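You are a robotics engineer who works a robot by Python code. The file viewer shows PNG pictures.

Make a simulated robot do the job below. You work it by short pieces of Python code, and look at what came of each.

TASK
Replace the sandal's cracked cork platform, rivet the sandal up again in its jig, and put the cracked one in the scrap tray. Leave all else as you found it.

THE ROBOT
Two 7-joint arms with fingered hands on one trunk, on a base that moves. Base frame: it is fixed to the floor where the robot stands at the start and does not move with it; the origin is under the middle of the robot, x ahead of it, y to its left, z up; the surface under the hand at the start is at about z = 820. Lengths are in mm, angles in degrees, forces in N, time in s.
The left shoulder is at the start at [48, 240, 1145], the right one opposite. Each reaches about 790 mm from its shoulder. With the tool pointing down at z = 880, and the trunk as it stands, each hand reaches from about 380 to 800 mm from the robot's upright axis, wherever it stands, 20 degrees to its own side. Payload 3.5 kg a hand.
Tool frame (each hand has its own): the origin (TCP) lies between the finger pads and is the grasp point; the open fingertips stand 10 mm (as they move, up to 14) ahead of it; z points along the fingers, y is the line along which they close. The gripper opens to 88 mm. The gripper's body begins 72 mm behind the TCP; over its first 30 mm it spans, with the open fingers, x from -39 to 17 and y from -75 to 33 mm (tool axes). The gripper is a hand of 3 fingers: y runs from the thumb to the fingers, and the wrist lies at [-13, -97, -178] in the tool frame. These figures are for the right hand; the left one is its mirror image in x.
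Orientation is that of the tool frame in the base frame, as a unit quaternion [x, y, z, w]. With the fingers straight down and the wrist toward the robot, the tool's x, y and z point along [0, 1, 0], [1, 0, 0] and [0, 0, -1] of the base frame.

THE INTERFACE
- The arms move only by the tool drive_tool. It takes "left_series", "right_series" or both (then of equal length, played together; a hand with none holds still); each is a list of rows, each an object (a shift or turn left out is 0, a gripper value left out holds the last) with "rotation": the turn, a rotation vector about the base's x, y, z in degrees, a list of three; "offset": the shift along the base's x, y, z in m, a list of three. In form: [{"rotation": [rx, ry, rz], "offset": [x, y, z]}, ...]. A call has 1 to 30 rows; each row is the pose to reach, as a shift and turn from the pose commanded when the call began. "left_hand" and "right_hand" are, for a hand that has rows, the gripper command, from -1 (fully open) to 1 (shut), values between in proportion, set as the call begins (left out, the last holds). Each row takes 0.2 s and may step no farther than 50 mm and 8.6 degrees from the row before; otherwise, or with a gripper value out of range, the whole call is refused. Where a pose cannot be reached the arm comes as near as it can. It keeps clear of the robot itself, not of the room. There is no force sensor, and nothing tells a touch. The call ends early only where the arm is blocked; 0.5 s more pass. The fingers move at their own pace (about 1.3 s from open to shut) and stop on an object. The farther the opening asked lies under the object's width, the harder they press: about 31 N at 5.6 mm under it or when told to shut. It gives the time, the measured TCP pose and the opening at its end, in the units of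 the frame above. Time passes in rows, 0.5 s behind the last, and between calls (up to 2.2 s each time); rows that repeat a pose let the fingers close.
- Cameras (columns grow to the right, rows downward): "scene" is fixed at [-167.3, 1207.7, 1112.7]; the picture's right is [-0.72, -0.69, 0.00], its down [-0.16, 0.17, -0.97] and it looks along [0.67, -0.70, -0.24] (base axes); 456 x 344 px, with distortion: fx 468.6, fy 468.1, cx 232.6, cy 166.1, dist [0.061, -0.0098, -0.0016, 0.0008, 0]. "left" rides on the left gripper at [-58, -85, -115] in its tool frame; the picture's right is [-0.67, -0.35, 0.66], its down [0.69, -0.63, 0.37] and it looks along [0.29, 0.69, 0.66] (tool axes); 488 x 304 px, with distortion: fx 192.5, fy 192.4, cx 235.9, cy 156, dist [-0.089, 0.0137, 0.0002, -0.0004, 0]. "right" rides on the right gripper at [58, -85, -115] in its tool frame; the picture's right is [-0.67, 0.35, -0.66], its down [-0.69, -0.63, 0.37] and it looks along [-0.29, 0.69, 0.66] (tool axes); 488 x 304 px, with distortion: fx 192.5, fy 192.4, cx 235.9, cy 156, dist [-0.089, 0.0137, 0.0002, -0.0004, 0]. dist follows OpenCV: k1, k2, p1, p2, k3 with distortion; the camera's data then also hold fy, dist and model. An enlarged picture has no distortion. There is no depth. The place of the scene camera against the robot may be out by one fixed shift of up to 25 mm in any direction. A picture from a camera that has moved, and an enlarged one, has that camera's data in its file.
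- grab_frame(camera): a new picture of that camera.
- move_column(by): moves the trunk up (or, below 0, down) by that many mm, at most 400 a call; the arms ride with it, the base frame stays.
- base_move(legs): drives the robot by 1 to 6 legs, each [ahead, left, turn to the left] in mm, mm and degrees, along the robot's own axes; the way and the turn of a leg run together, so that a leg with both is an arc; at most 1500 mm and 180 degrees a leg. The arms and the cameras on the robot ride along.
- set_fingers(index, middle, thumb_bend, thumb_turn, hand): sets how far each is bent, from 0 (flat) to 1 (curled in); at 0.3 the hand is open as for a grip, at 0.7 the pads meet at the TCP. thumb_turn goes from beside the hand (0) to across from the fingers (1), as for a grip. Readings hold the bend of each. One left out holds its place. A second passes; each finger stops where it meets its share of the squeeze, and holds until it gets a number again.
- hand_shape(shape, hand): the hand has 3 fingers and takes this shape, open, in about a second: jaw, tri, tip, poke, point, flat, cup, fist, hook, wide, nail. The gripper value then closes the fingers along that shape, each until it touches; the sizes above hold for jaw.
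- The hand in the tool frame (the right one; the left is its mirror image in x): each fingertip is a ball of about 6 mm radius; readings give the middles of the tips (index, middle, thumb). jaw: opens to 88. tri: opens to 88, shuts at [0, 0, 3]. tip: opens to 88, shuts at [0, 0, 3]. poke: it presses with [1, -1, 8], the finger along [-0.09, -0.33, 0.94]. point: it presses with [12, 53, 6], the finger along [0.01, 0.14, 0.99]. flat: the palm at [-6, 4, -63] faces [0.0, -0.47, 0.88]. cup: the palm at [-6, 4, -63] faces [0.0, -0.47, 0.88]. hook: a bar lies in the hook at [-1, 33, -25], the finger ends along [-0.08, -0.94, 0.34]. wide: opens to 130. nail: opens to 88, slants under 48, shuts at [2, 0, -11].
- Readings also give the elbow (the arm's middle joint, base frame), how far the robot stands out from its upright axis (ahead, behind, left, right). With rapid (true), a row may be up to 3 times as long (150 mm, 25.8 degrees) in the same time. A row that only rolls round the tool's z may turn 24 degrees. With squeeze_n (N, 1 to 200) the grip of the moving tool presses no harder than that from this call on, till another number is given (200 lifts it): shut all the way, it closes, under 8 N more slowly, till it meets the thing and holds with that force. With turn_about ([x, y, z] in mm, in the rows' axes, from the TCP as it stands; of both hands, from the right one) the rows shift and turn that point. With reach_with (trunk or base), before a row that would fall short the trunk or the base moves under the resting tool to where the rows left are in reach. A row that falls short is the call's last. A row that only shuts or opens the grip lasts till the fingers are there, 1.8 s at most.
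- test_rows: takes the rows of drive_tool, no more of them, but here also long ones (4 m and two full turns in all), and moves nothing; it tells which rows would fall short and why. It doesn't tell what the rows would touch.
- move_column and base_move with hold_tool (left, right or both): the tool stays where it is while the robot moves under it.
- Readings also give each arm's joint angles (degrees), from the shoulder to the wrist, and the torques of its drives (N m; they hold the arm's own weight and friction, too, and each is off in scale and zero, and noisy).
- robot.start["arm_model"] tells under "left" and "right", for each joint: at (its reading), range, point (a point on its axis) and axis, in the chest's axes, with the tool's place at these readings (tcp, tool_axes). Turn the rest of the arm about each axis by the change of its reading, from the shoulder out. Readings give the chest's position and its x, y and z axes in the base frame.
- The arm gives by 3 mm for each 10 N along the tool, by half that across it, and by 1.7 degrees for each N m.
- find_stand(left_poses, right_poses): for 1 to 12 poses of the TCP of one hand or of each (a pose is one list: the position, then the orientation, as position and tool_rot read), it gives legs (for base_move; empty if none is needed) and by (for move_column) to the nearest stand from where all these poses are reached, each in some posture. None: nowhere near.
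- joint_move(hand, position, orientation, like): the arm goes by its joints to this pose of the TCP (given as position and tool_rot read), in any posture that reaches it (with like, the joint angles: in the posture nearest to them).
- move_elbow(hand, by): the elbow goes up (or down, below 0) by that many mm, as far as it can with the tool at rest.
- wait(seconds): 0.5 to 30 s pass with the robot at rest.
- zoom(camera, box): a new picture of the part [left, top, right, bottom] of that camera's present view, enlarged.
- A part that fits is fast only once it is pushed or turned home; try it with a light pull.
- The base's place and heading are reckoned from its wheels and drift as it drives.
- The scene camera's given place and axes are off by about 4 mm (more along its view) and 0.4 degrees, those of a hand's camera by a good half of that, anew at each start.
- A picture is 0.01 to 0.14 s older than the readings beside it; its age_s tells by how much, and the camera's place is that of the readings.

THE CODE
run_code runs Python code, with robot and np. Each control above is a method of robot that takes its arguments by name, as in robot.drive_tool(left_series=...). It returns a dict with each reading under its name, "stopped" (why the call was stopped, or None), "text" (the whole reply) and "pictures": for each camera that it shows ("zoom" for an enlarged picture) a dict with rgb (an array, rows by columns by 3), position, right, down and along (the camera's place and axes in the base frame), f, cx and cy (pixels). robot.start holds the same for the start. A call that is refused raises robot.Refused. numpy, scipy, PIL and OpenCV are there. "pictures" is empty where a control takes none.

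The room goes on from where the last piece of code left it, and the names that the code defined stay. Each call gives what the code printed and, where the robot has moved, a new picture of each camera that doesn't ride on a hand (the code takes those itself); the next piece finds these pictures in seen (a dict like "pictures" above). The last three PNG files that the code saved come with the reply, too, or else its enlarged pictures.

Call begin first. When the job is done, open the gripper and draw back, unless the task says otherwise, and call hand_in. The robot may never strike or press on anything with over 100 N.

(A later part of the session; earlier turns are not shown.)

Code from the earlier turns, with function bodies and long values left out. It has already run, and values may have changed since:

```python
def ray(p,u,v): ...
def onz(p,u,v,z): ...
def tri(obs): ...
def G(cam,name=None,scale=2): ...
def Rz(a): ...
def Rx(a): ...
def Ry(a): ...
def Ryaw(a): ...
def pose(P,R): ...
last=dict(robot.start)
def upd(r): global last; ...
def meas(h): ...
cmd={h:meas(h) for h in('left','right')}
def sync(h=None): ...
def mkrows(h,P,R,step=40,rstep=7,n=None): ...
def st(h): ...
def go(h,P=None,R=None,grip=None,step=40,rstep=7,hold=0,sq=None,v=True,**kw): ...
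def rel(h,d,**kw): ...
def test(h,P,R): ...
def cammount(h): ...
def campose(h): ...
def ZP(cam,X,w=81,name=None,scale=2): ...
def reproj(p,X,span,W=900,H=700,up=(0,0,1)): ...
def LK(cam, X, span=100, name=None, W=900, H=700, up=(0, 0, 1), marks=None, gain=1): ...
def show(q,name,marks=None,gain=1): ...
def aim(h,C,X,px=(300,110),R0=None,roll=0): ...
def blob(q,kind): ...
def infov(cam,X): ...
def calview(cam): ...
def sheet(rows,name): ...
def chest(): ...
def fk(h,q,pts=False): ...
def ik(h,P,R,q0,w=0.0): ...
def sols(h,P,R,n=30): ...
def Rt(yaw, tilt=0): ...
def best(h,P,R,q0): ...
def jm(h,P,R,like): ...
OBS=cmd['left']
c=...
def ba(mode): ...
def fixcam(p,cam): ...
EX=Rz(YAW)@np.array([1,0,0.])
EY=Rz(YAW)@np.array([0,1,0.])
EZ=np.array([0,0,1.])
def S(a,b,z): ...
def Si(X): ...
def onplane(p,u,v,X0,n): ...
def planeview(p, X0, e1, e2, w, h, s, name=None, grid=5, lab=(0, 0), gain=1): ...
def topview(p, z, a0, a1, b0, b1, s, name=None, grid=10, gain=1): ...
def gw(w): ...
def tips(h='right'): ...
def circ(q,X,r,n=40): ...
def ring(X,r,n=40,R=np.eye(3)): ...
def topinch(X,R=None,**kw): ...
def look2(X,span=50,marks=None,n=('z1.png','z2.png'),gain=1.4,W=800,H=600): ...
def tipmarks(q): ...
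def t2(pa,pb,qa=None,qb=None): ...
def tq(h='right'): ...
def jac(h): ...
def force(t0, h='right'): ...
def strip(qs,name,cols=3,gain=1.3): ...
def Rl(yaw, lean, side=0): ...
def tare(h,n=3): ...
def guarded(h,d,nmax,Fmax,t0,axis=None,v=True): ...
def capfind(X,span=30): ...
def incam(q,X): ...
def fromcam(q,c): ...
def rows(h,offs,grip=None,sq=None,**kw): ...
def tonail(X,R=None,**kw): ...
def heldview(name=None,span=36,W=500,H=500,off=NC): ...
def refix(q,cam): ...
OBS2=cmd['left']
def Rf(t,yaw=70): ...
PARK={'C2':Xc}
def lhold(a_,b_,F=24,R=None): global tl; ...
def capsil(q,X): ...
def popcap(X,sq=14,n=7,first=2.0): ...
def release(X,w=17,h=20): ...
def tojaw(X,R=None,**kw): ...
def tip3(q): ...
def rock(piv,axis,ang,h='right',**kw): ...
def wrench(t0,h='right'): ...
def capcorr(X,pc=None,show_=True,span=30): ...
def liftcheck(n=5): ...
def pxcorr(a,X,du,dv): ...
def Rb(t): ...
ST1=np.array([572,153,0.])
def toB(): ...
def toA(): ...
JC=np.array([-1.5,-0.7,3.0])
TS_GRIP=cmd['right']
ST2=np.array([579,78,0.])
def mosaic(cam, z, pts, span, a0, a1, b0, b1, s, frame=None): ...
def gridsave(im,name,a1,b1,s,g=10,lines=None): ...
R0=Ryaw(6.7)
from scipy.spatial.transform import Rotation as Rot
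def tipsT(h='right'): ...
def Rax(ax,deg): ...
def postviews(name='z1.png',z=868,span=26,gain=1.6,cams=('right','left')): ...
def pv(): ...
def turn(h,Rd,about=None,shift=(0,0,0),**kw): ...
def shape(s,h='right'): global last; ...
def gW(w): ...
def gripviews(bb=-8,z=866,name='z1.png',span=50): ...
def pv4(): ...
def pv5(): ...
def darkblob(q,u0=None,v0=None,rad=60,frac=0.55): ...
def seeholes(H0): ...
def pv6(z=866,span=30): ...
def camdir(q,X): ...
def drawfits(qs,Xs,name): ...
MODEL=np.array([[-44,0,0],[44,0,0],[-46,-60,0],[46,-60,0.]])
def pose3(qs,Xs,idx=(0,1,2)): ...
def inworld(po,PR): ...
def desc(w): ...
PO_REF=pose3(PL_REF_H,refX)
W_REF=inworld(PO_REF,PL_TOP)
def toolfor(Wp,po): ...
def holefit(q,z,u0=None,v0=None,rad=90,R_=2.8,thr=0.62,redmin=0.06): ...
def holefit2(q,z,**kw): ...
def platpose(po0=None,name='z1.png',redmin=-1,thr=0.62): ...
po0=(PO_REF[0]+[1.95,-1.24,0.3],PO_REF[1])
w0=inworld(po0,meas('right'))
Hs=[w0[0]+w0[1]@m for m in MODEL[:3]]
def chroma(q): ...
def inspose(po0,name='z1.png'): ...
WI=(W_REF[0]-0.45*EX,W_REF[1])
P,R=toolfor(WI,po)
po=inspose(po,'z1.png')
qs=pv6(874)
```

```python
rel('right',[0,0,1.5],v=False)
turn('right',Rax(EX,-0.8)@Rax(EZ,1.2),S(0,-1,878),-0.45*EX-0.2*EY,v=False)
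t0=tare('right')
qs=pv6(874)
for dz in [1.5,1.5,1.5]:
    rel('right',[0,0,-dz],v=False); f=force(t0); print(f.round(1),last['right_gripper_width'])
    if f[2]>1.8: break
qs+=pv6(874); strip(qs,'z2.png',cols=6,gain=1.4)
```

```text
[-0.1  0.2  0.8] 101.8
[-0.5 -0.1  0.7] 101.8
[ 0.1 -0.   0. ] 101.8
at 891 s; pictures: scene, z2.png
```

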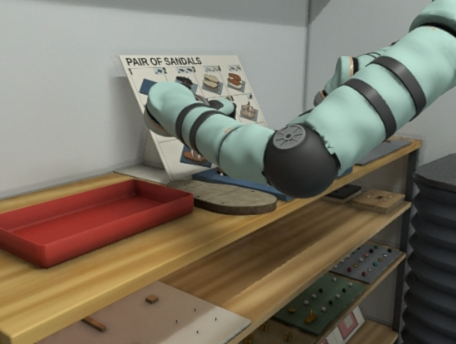

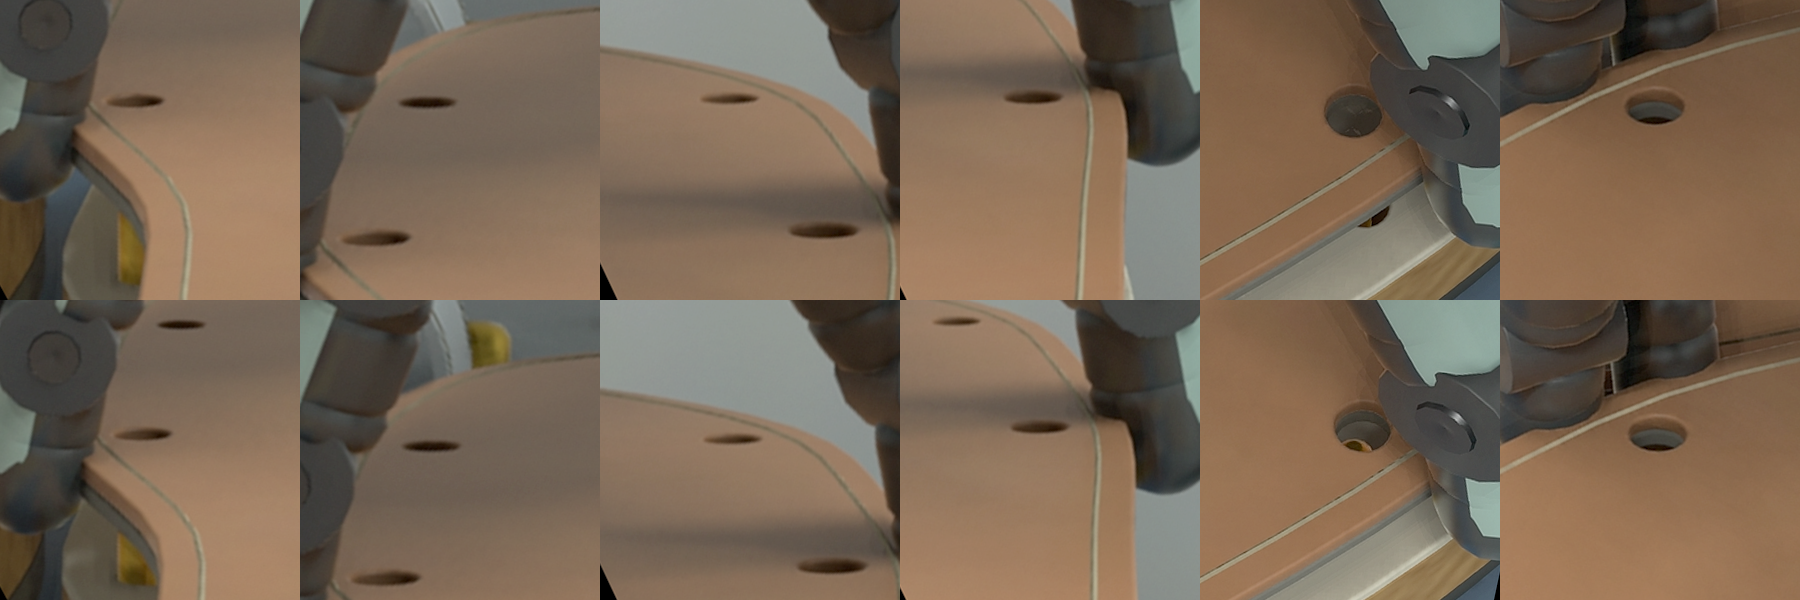

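```python
turn('right',Rax(EZ,-0.6),S(0,-1,875),0.2*EY,v=False)
for dz in [1.5,1.5]:
    rel('right',[0,0,-dz],v=False); f=force(t0); print(f.round(1),last['right_gripper_width'])
    if f[2]>1.8: break
qs=pv6(870)
if f[2]<=1.8:
    for dz in [2,2,1.5,1,1]:
        rel('right',[0,0,-dz],v=False); f=force(t0); print(round(cmd['right'][0][2],1),f.round(1),last['right_gripper_width'])
        if f[2]>2.2: break
qs+=pv6(870); strip(qs,'z2.png',cols=6,gain=1.4)
q=LK('left',S(-2,40,860),150,'z1.png',W=1000,H=800,gain=1.3)
```

```text
[-0.2  0.1  0.4] 100.3
[-0.1  0.2  0.5] 100.3
866.8 [0.1 0.1 0.9] 100.3
864.8 [ 0.2  0.1 -0. ] 100.3
863.3 [ 0.3  0.5 -0.2] 101.1
862.3 [-0.2  0.2  0.6] 101.2
861.3 [-0.5 -0.3  1.2] 101.3
at 895 s; pictures: scene, z2.png, z1.png
```

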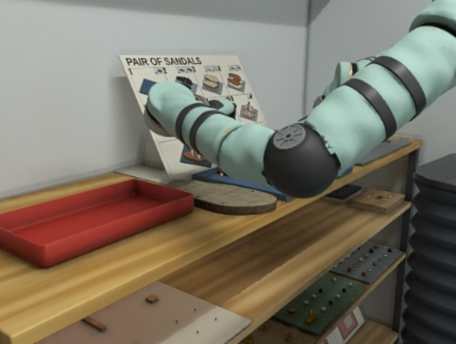

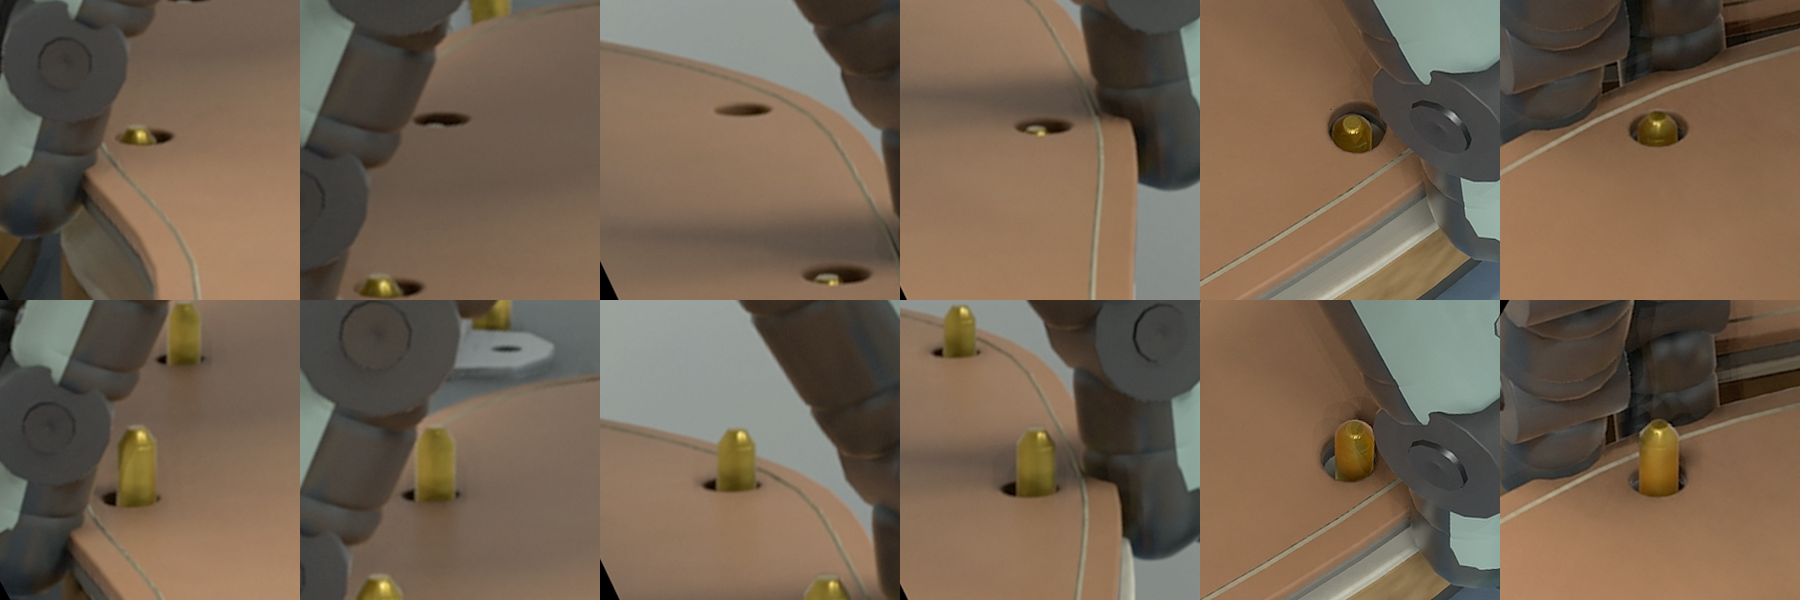

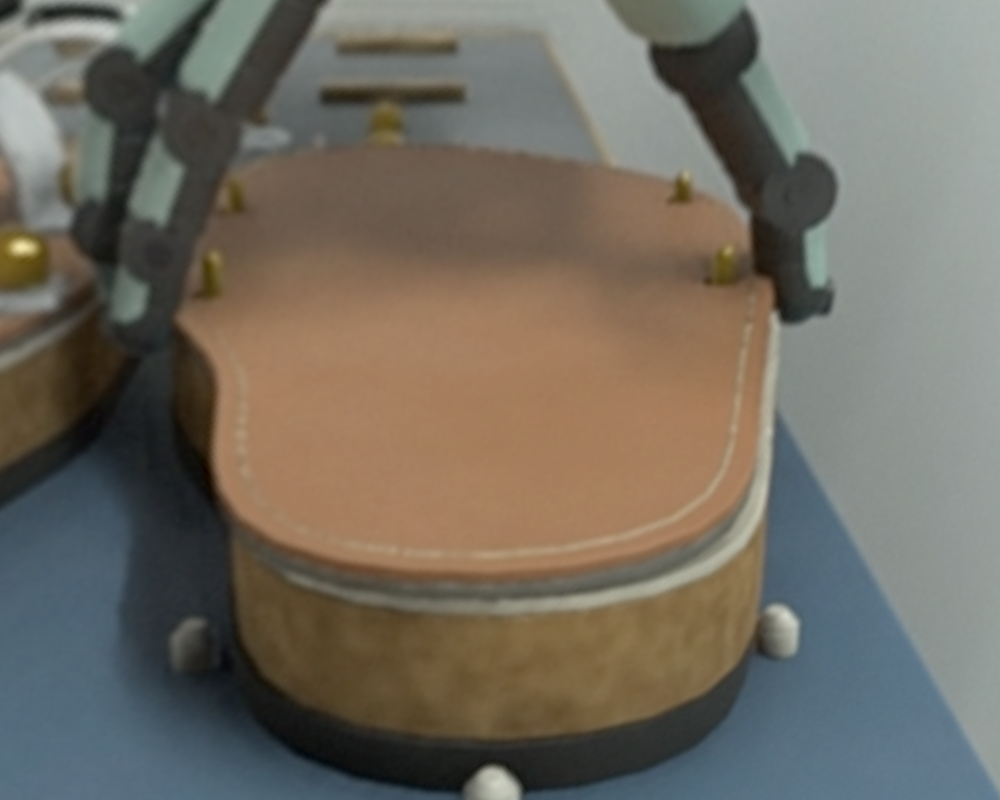

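```python
rel('right',-0.7*EX+np.array([0,0,-0.8]),v=False); print(force(t0).round(1))
go('right',grip=1,sq=3,hold=1,v=False)
go('right',grip=gW(106.5),sq=5,hold=3); print(force(t0).round(1))
qs=pv6(868)
rel('right',1.5*EY,v=False)
for dz in [1.5,1.5]:
    rel('right',[0,0,-dz],v=False); f=force(t0); print(f.round(1))
    if f[2]>3: break
rel('right',0.6*EX,v=False)
go('right',grip=1,sq=7,hold=5); print(force(t0).round(1))
qs+=pv6(868); strip(qs,'z2.png',cols=6,gain=1.4)
q=LK('left',S(-2,40,860),150,'z1.png',W=1000,H=800,gain=1.3)
```

```text
[ 0.  -1.   3.2]
right P=[431.2 385.  860.1] dP=[-0.12  0.34 -0.44] dR=[-0.23  0.17  0.07] w=108.2
[-0.  -0.   0.7]
[-0.2 -1.1  1.9]
[-0.1 -0.1  1.5]
right P=[431.3 385.3 857.8] dP=[-0.44 -0.92  0.26] dR=[-0.24  0.33  0.08] w=103.1
[0.9 0.3 2.2]
at 901 s; pictures: scene, z2.png, z1.png
```

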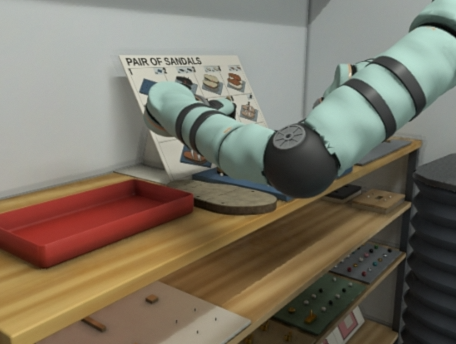

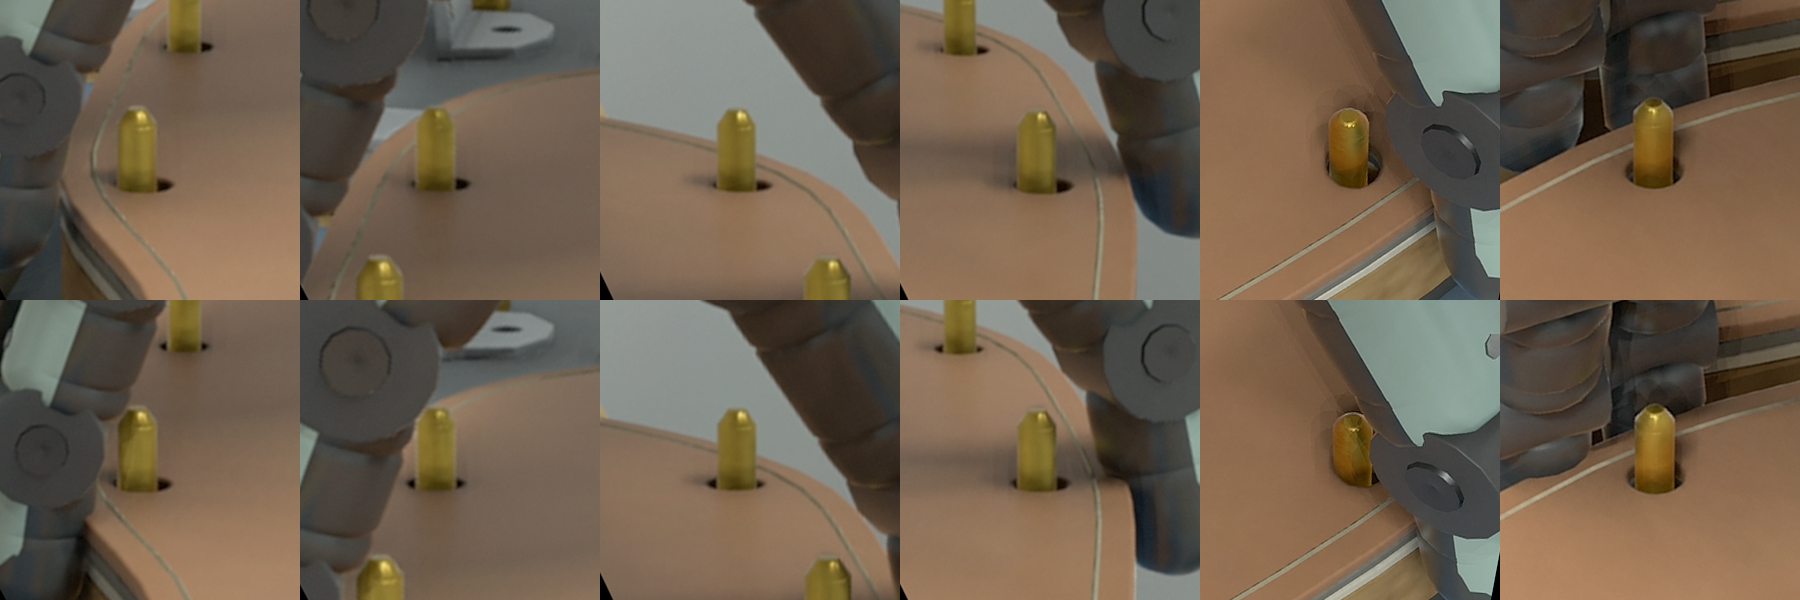

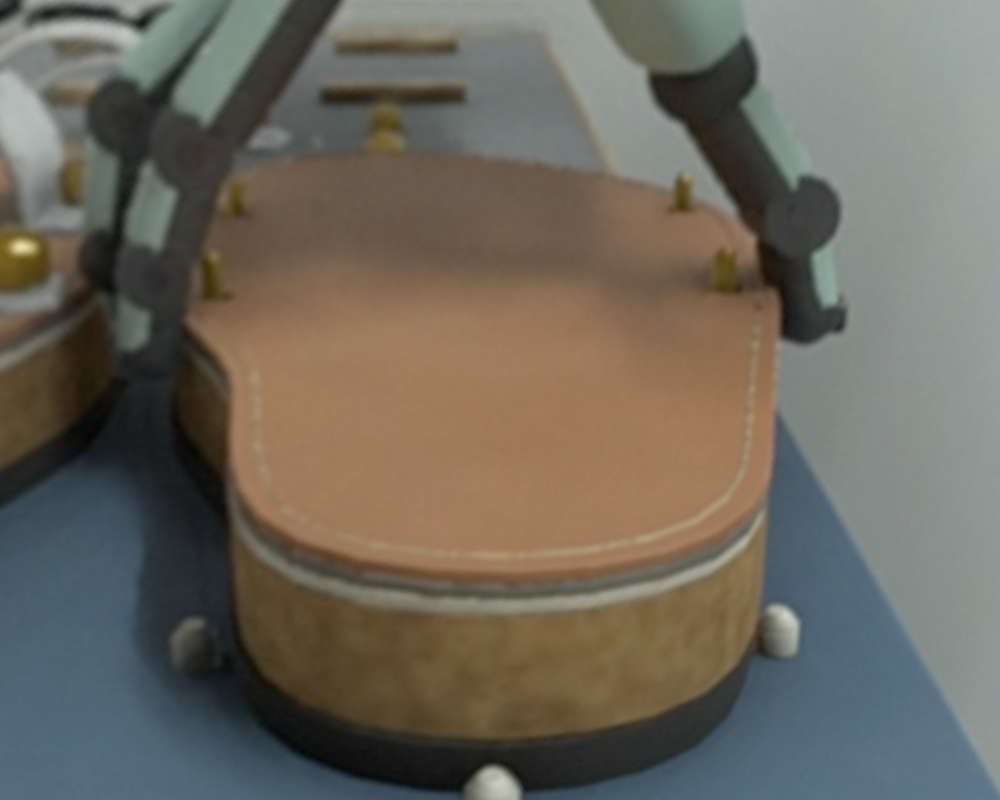

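```python
go('right',grip=1,sq=2,hold=1,v=False)
go('right',grip=gW(106.5),sq=5,hold=3,v=False)
for dz in [3,4,8]:
    rel('right',[0,0,dz],v=False); print(force(t0).round(1))
rel('right',[0,0,70],step=25)
qs=pv6(868); strip(qs,'z2.png',cols=6,gain=1.4)
print(TS_GRIP, Si(TS_GRIP[0]), JC, ST1, ST2, PARK)
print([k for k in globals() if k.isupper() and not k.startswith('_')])
```

```text
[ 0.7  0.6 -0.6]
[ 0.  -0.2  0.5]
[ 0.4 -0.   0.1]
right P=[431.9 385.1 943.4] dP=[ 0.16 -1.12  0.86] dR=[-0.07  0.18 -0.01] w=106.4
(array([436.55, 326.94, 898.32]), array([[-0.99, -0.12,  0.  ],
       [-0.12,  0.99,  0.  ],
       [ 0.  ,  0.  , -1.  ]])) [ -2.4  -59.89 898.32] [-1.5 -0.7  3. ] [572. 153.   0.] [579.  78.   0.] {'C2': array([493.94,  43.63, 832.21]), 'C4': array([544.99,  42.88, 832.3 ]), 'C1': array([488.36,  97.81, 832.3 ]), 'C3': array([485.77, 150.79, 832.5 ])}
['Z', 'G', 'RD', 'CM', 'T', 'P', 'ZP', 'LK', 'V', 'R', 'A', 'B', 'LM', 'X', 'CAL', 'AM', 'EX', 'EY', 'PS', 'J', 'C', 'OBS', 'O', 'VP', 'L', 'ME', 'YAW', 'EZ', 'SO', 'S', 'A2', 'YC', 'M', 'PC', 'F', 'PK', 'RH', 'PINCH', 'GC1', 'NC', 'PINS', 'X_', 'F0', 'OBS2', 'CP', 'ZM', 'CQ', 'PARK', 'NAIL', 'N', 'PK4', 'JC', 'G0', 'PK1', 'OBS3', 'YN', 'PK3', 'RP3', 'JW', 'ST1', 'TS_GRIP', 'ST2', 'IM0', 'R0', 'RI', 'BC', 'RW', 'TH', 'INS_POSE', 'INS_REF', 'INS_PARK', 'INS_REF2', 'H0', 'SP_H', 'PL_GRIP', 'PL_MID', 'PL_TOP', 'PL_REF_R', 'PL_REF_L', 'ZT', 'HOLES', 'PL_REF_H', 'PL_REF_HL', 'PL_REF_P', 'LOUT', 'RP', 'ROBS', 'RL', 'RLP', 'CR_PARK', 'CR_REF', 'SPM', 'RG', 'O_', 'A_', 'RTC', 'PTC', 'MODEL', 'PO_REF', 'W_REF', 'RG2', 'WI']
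at 906 s; pictures: scene, z2.png
```

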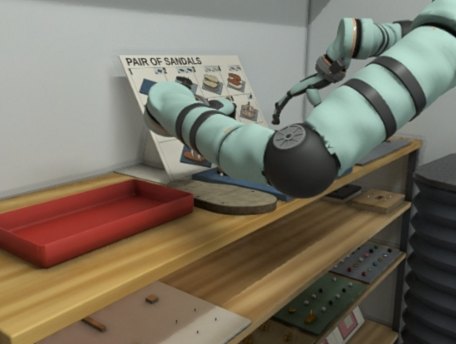

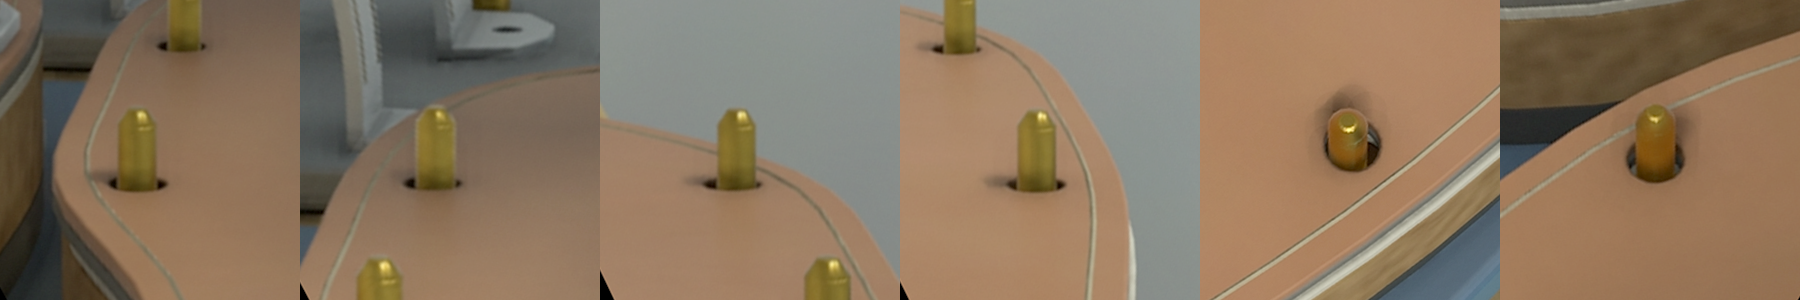

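```python
go('right',S(0,-120,980),R0,step=35,v=False)
r_=shape('jaw')
RY=TS_GRIP[1]
print(test('right',np.array([560,80,960.]),RY).split('\n')[0])
go('right',np.array([560,80,960.]),RY,grip=gw(48),sq=10,step=30); print(last['right_elbow'],last['right_joint angles'])
go('left',OBS[0]+[0,0,60],OBS[1],step=35,v=False)
go('left',OBS2[0]+[0,30,30],OBS2[1],step=35)
Pts=np.array([579,78,0.])-RY@JC; Pts[2]=860.8
go('right',Pts+[0,0,40],RY,step=25); print(last['right_elbow'])
r=G('right','r.png',2)
q=LK('left',np.array([579,78,860.]),150,'z2.png',W=1000,H=700,gain=1.5)
```

```text
every row is in reach
right P=[558.9  79.5 959.5] dP=[-1.1 -0.5 -0.5] dR=[ 0.24 -0.1   0.18] w=48.6
[316.9, -124.5, 1107.1] [70.2, 52.9, -46.4, 70.6, 141.0, -101.5, -37.0]
left P=[521.2 286.5 997.4] dP=[ 3.49 -0.71  0.63] dR=[-0.18 -0.07 -0.1 ] w=0.1
right P=[577.4  78.9 901.5] dP=[-0.03  0.38  0.7 ] dR=[-0.   -0.   -0.05] w=48.6
[322.8, -101.6, 1078.2]
at 917 s; pictures: scene, r.png, z2.png
```

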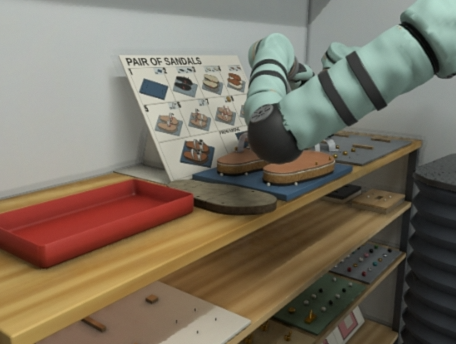

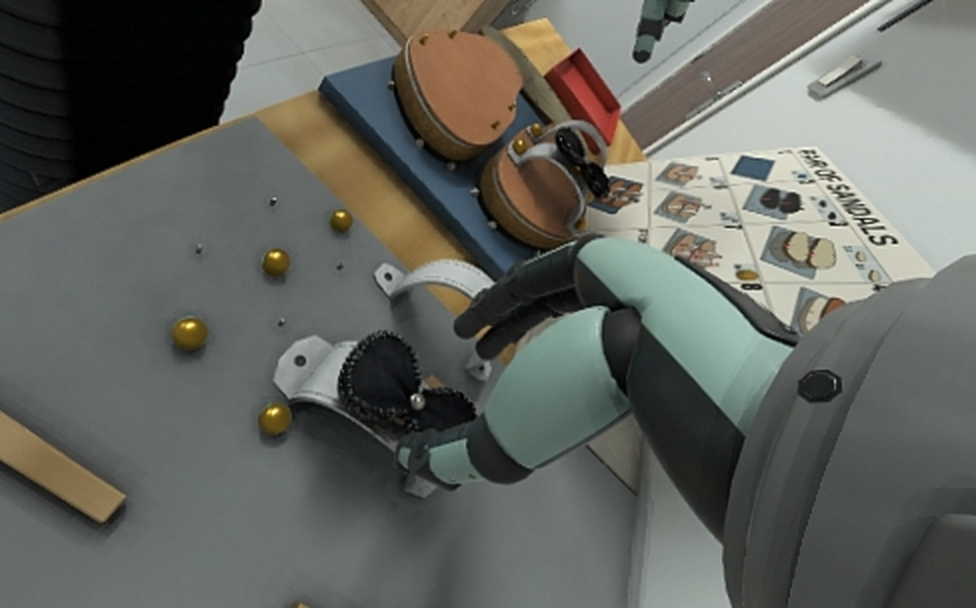

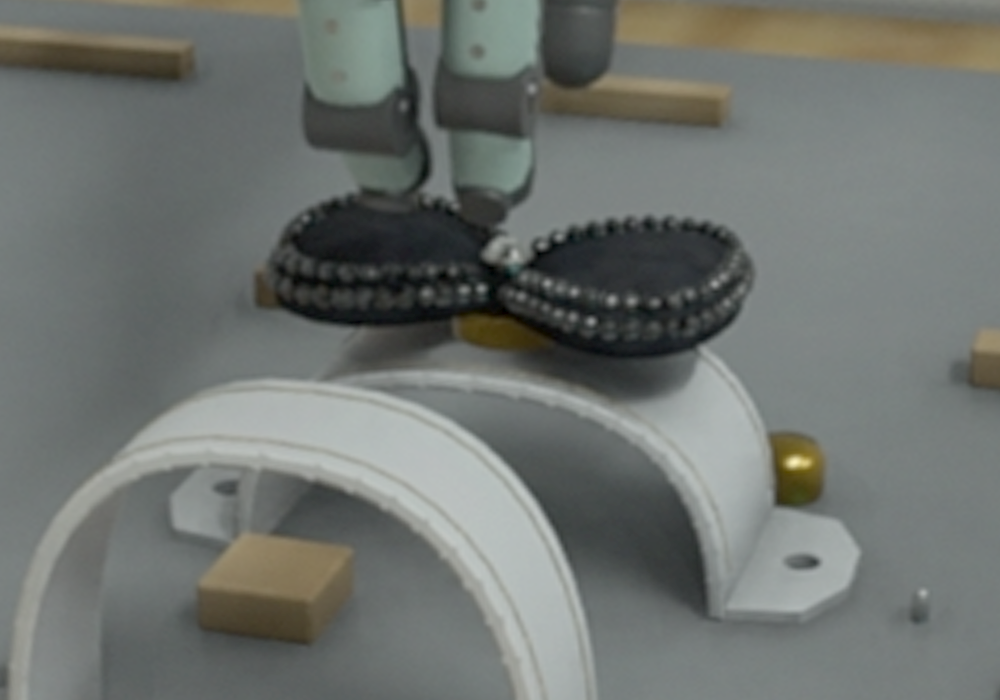

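```python
Hn=np.array([579,78,830.])-46*EX; Hf=np.array([579,78,830.])+46*EX
a,b=look2(Hn,30,W=400,H=400)
Xa=holefit2(a,830,redmin=-2,thr=0.75) 
c=LK('left',Hf,30,None,W=400,H=400)
strip([a,b,c],'z1.png',cols=3,gain=1.3)
print(Xa,a['_r'])
```

```text
Traceback (most recent call last):
  File "code210", line 3, in <module>
    Xa=holefit2(a,830,redmin=-2,thr=0.75)
  File "code200", line 16, in holefit2
    return _hf(q,z,u0=best[1],v0=best[2]+6,rad=47,**kw)
  File "code196", line 28, in holefit
    f=least_squares(lambda c: np.linalg.norm(P-c,axis=1)-R_,onz(q,cu,cv,z)[:2],loss='soft_l1',f_scale=0.05)
  File "code196", line 28, in <lambda>
    f=least_squares(lambda c: np.linalg.norm(P-c,axis=1)-R_,onz(q,cu,cv,z)[:2],loss='soft_l1',f_scale=0.05)
                                             ~^~
ValueError: operands could not be broadcast together with shapes (0,) (2,)
at 917 s; pictures: z1.png, z2.png
```

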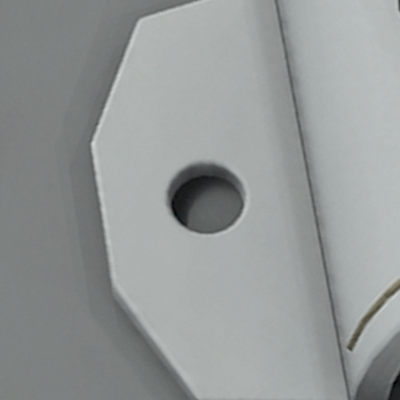

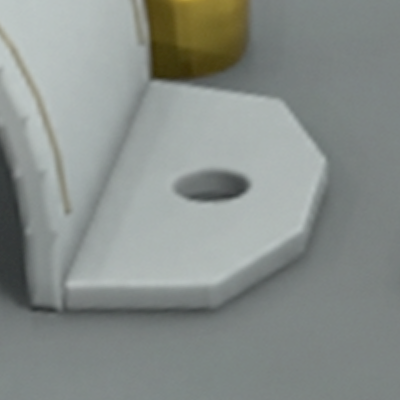

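```python
Xn=t2((206,197),(212,184)); print(Xn, onz(a,206,197,830).round(1))
Xn=np.array(Xn[0] if isinstance(Xn,tuple) else Xn)
ctr=onz(a,206,197,830)+46*EX
Pts=ctr-RY@JC; Pts[2]=860.8; print(Pts.round(1))
go('right',Pts+[0,0,20],RY,step=15,v=False)
t0=tare('right')
for dz in [13,7,3,0.5]:
    go('right',Pts+[0,0,dz],RY,v=False); f=force(t0); print(dz,f.round(1))
    if f[2]>1.8: break
a,b=look2(ctr+[0,0,32],70,W=900,H=600)
```

```text
(array([533.16,  72.14, 831.22]), np.float64(0.6136043947200637)) [533.8  72.9 830. ]
[577.9  78.8 860.8]
13 [-0.5 -0.1  0. ]
7 [-0.3 -0.1  0.2]
3 [-0.2 -0.4  0.9]
0.5 [-0.3 -0.5  1.1]
at 921 s; pictures: scene, z1.png, z2.png
```

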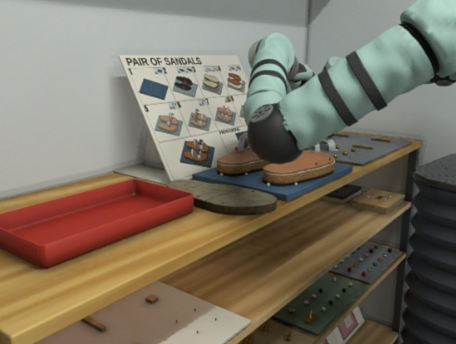

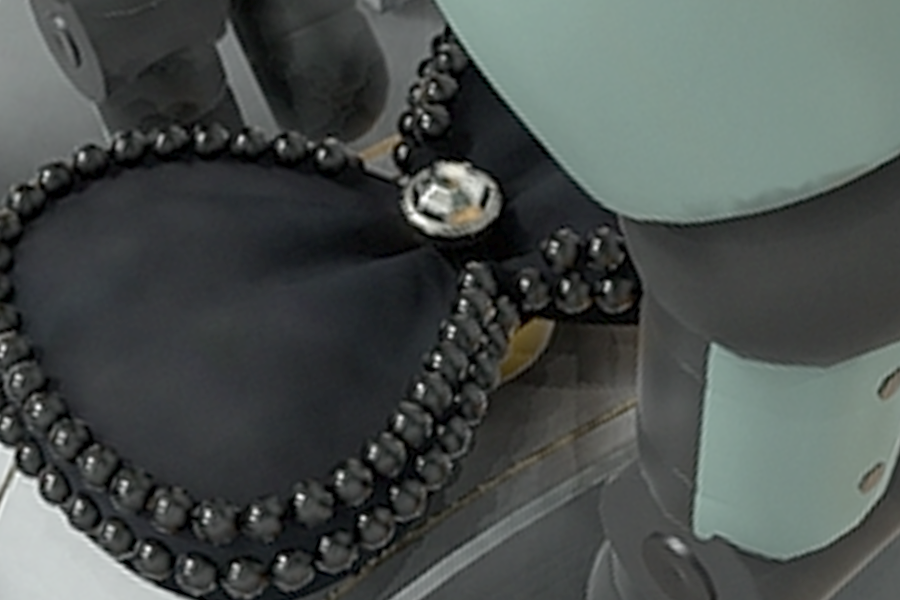

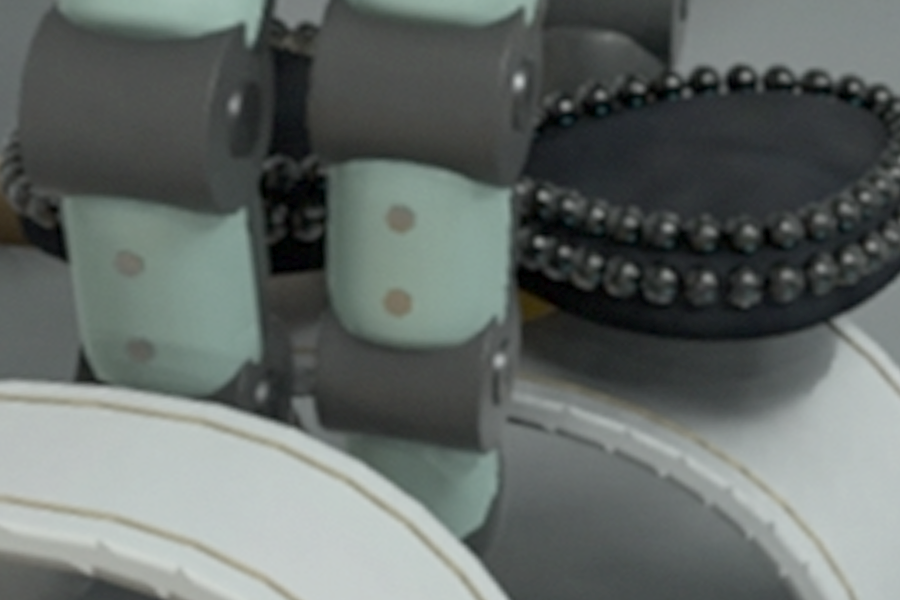

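```python
Pts[2]=861.9
go('right',Pts,RY,v=False)
go('right',grip=1,sq=3.5,hold=8); print(force(t0).round(1),last['right_fingertips'])
def tsv(dz=0):
    return [LK('right',Hn+[0,0,dz],30,None,W=400,H=400),LK('left',Hn+[0,0,dz],30,None,W=400,H=400),LK('left',Hf+[0,0,dz],30,None,W=400,H=400)]
qs=tsv(1)
rel('right',[0,0,5],step=2.5); print(force(t0).round(1),last['right_fingertips'])
qs+=tsv(6)
strip(qs,'z1.png',cols=3,gain=1.3)
q=LK('left',np.array([579,78,860.]),150,'z2.png',W=1000,H=700,gain=1.5)
```

```text
right P=[577.9  80.1 861.2] dP=[ 0.01  1.35 -0.7 ] dR=[ 0.01 -0.11 -0.05] w=32.3
[ 0.3 -0.  -0. ] [[4.8, 21.3, 3.0], [-8.9, 22.3, 3.3], [-0.6, -23.0, 1.7]]
right P=[577.7  78.9 867.9] dP=[-0.19  0.15  1.  ] dR=[ 0.01 -0.11 -0.05] w=32.3
[ 0.7 -0.  -0.6] [[4.8, 21.3, 3.0], [-8.9, 22.3, 3.3], [-0.6, -23.0, 1.7]]
at 925 s; pictures: scene, z1.png, z2.png
```

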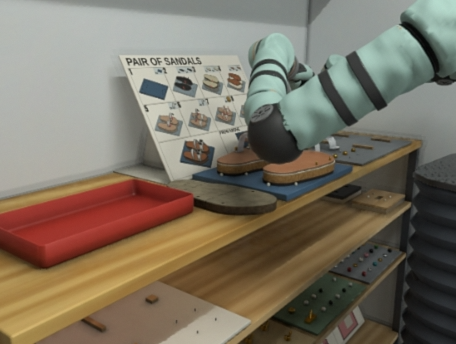

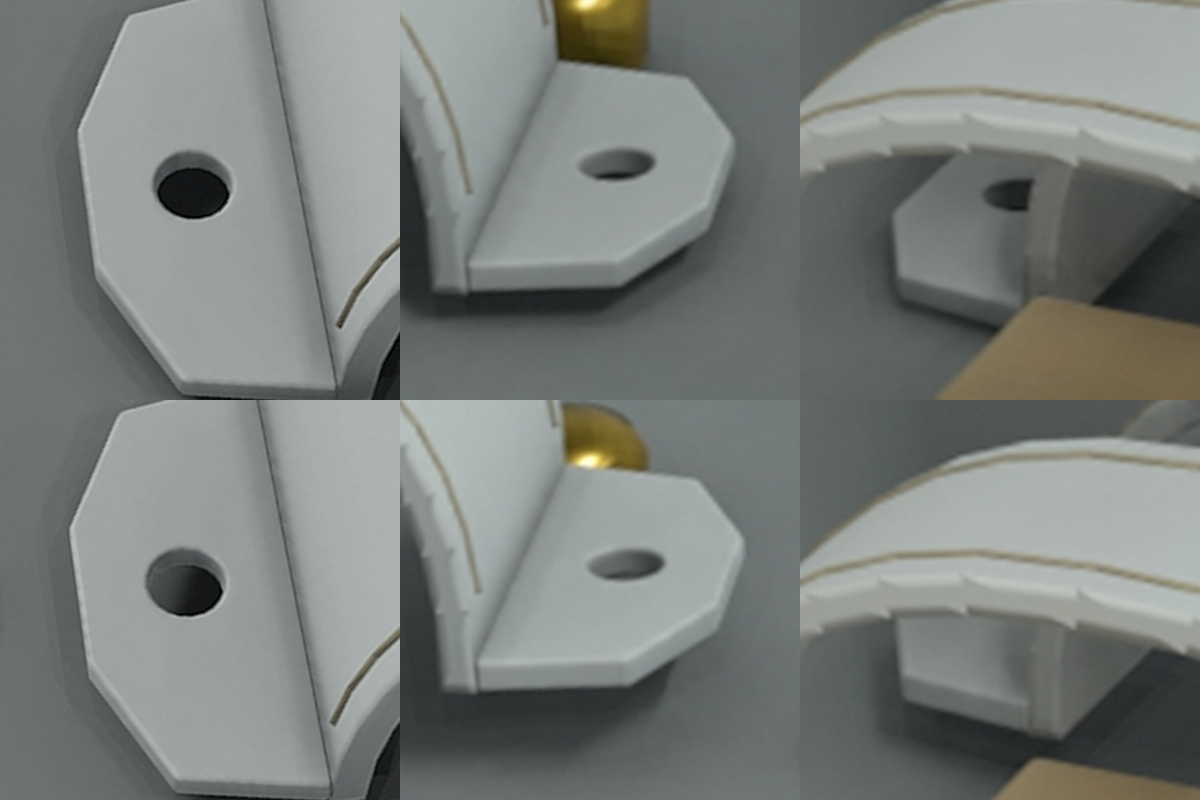

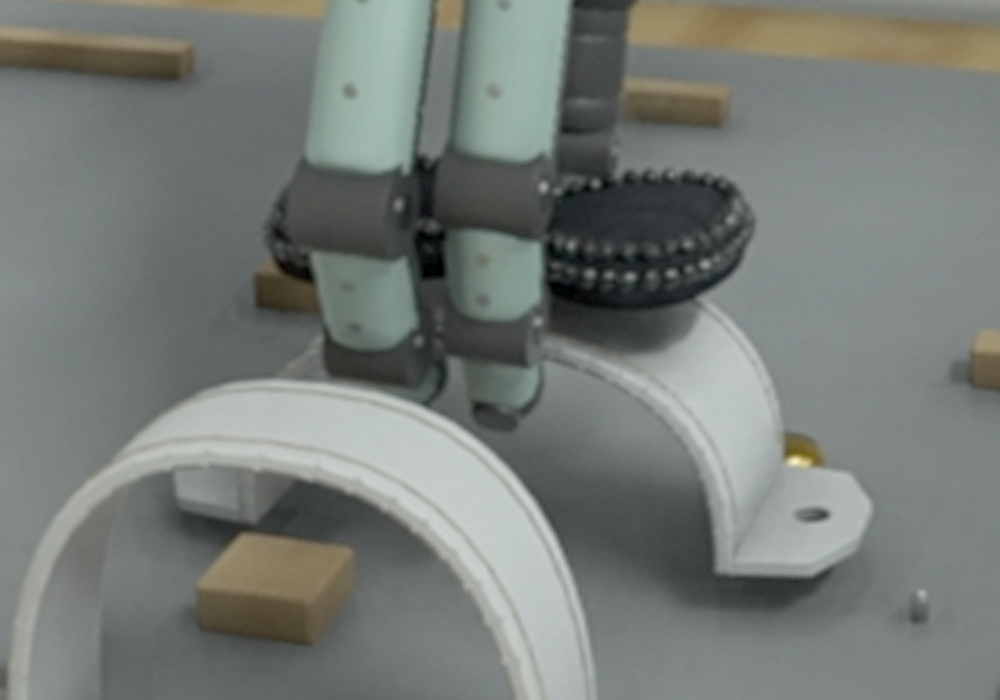

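```python
P=cmd['right'][0].copy(); P[2]=928
go('right',P,step=15,v=False)
go('left',OBS[0]+[0,0,60],OBS[1],step=35,v=False)
go('left',*OBS,step=25)
PT=[S(-46.3,-61.5,873.7),S(45.7,-61.3,873.7)]
# post tips as the left camera sees them now
refT=[LK('left',X,30,None,W=400,H=400) for X in PT]
go('right',S(0,-170,928),step=18,v=False)
go('right',TS_GRIP[0]+[0,0,20],RY,step=15); print(last['right_joint angles'])
def tv(z=878,span=36,name='z1.png'):
    qs=[LK('right',S(-46.3,-61.5,z),span,None,W=480,H=480),LK('left',S(-46.3,-61.5,z),span,None,W=480,H=480),LK('left',S(45.7,-61.3,z),span,None,W=480,H=480)]
    strip(qs,name,cols=3,gain=1.3); return qs
qs=tv(880)
q=LK('left',S(0,-61,890),150,'z2.png',W=1000,H=600,gain=1.4)
```

```text
left P=[502.9 535.8 936. ] dP=[ 2.13 -0.57  0.71] dR=[-0.16 -0.08 -0.06] w=0.1
right P=[436.4 329.  916.9] dP=[-0.15  2.06 -1.42] dR=[-0.11 -0.01 -0.05] w=31.3
[71.5, 33.1, -57.9, 97.4, 108.5, -77.1, -4.3]
at 936 s; pictures: scene, z1.png, z2.png
```

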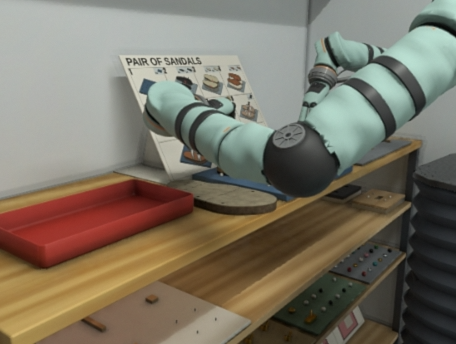

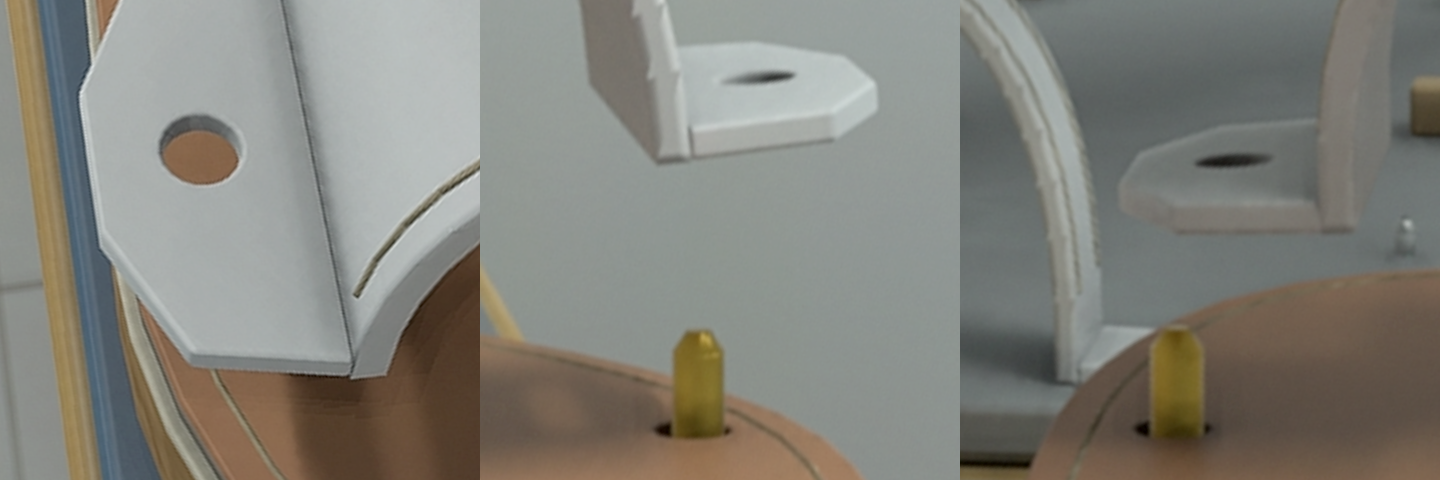

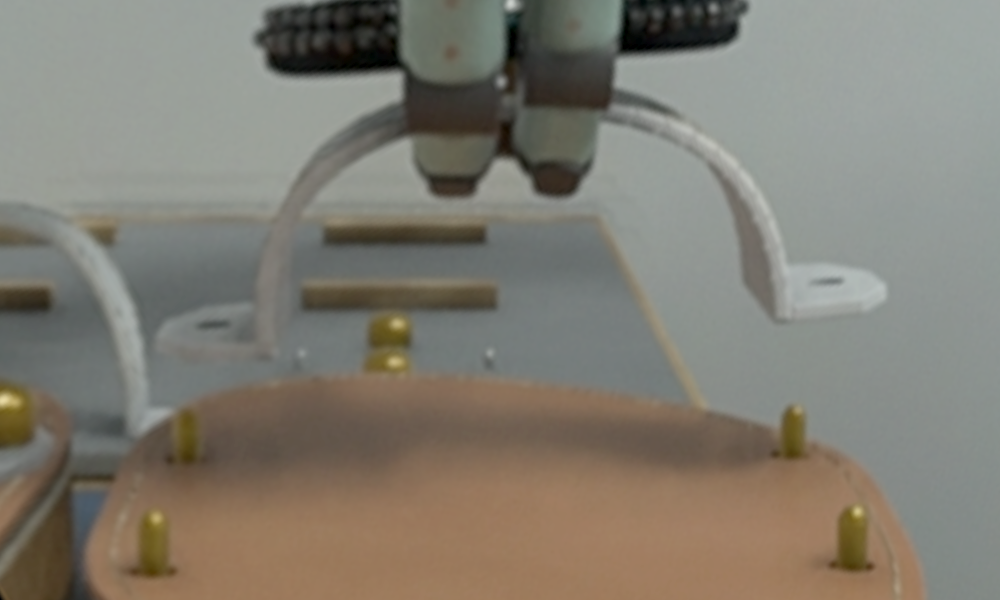

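```python
Xh,e=t2((201,150),(278,77),qs[0],qs[1]); print(Si(Xh).round(2),e)
mid=S(-4.6,Si(Xh)[1],Xh[2]-3.4)
turn('right',Rax(EY,-4.2),mid,4.3*EX+np.array([0,0,-9.0]),step=5)
qs=tv(876)
qi=[LK('right',S(-44.3,-1.3,872),30,None,W=400,H=400),LK('left',S(-44.3,-1.3,872),30,None,W=400,H=400)]
strip(qi,'z2.png',cols=2,gain=1.3)
```

```text
[-48.98 -60.65 892.43] 0.0408503734342252
right P=[438.  328.  909.6] dP=[-0.68  0.81  0.2 ] dR=[-0.03  0.18 -0.05] w=31.6
at 936 s; pictures: scene, z1.png, z2.png
```

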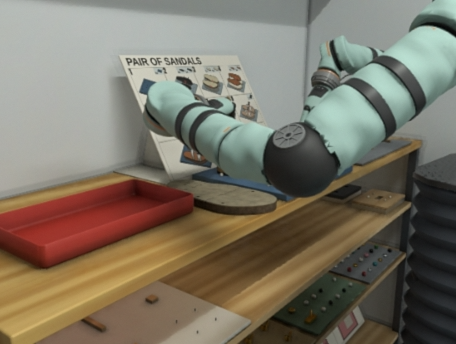

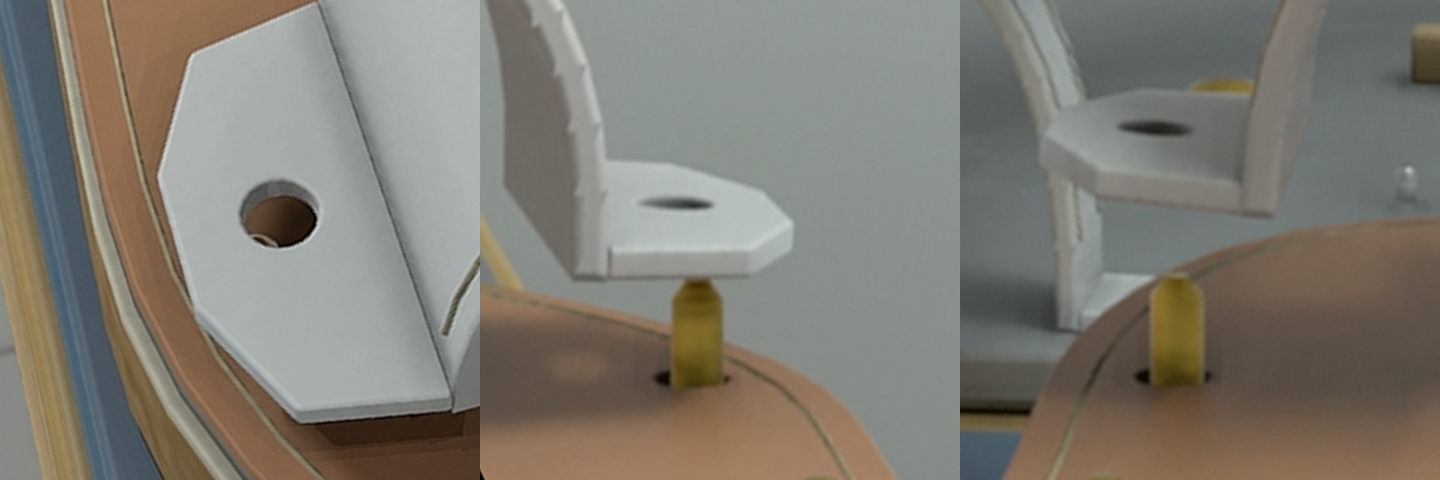

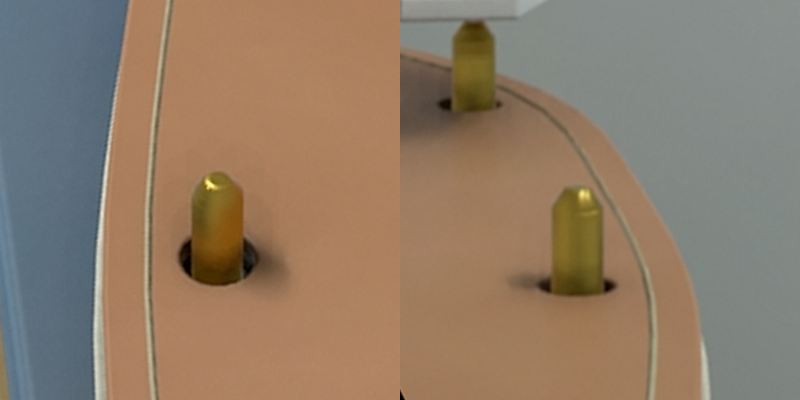

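```python
print(Si(t2((280,214),(196,203),qs[0],qs[1])[0]).round(2),Si(t2((263,245),(218,277),qs[0],qs[1])[0]).round(2))
turn('right',Rax(EY,2.5),cmd['right'][0]+[0,0,-2],np.array([0,0,-1.0]),step=3)
print(last['right_fingertips'])
qs=tv(876)
```

```text
[-43.15 -61.7  878.88] [-44.42 -60.82 873.38]
right P=[439.  326.7 908.3] dP=[ 0.23 -0.5  -0.1 ] dR=[ 0.02 -0.02 -0.05] w=31.6
[[5.0, 20.2, 3.3], [-8.6, 20.9, 2.6], [-1.2, -23.5, 1.9]]
at 937 s; pictures: scene, z1.png
```

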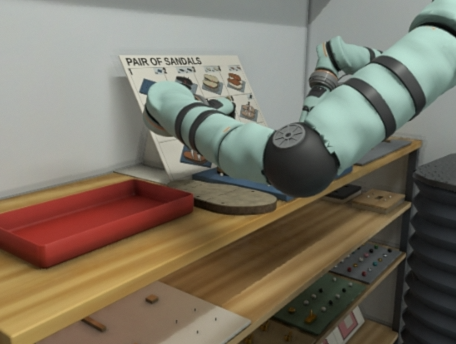

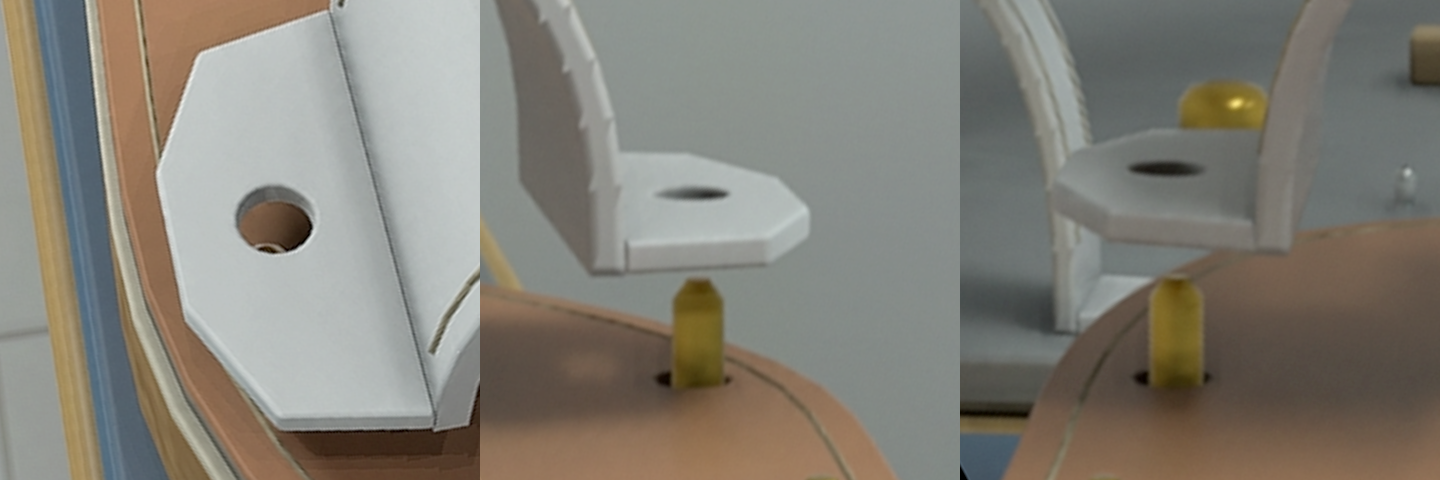

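```python
Xh=t2((275,219),(213,193),qs[0],qs[1])[0]; Xp=t2((269,254),(218,279),qs[0],qs[1])[0]
print(Si(Xh).round(2),Si(Xp).round(2))
p1=Si(onz(qs[0],331,12,Xh[2])); p2=Si(onz(qs[0],432,418,Xh[2])); print(p1,p2,np.degrees(np.arctan2(p1[0]-p2[0],p1[1]-p2[1])))
q3=LK('right',S(30,-75,880),70,'z2.png',W=800,H=600,gain=1.6)
```

```text
[-44.08 -62.17 879.54] [-44.32 -61.39 873.11]
[-36.15 -44.52 879.54] [-35.91 -80.04 879.54] -0.37987586741000906
at 937 s; pictures: z2.png
```

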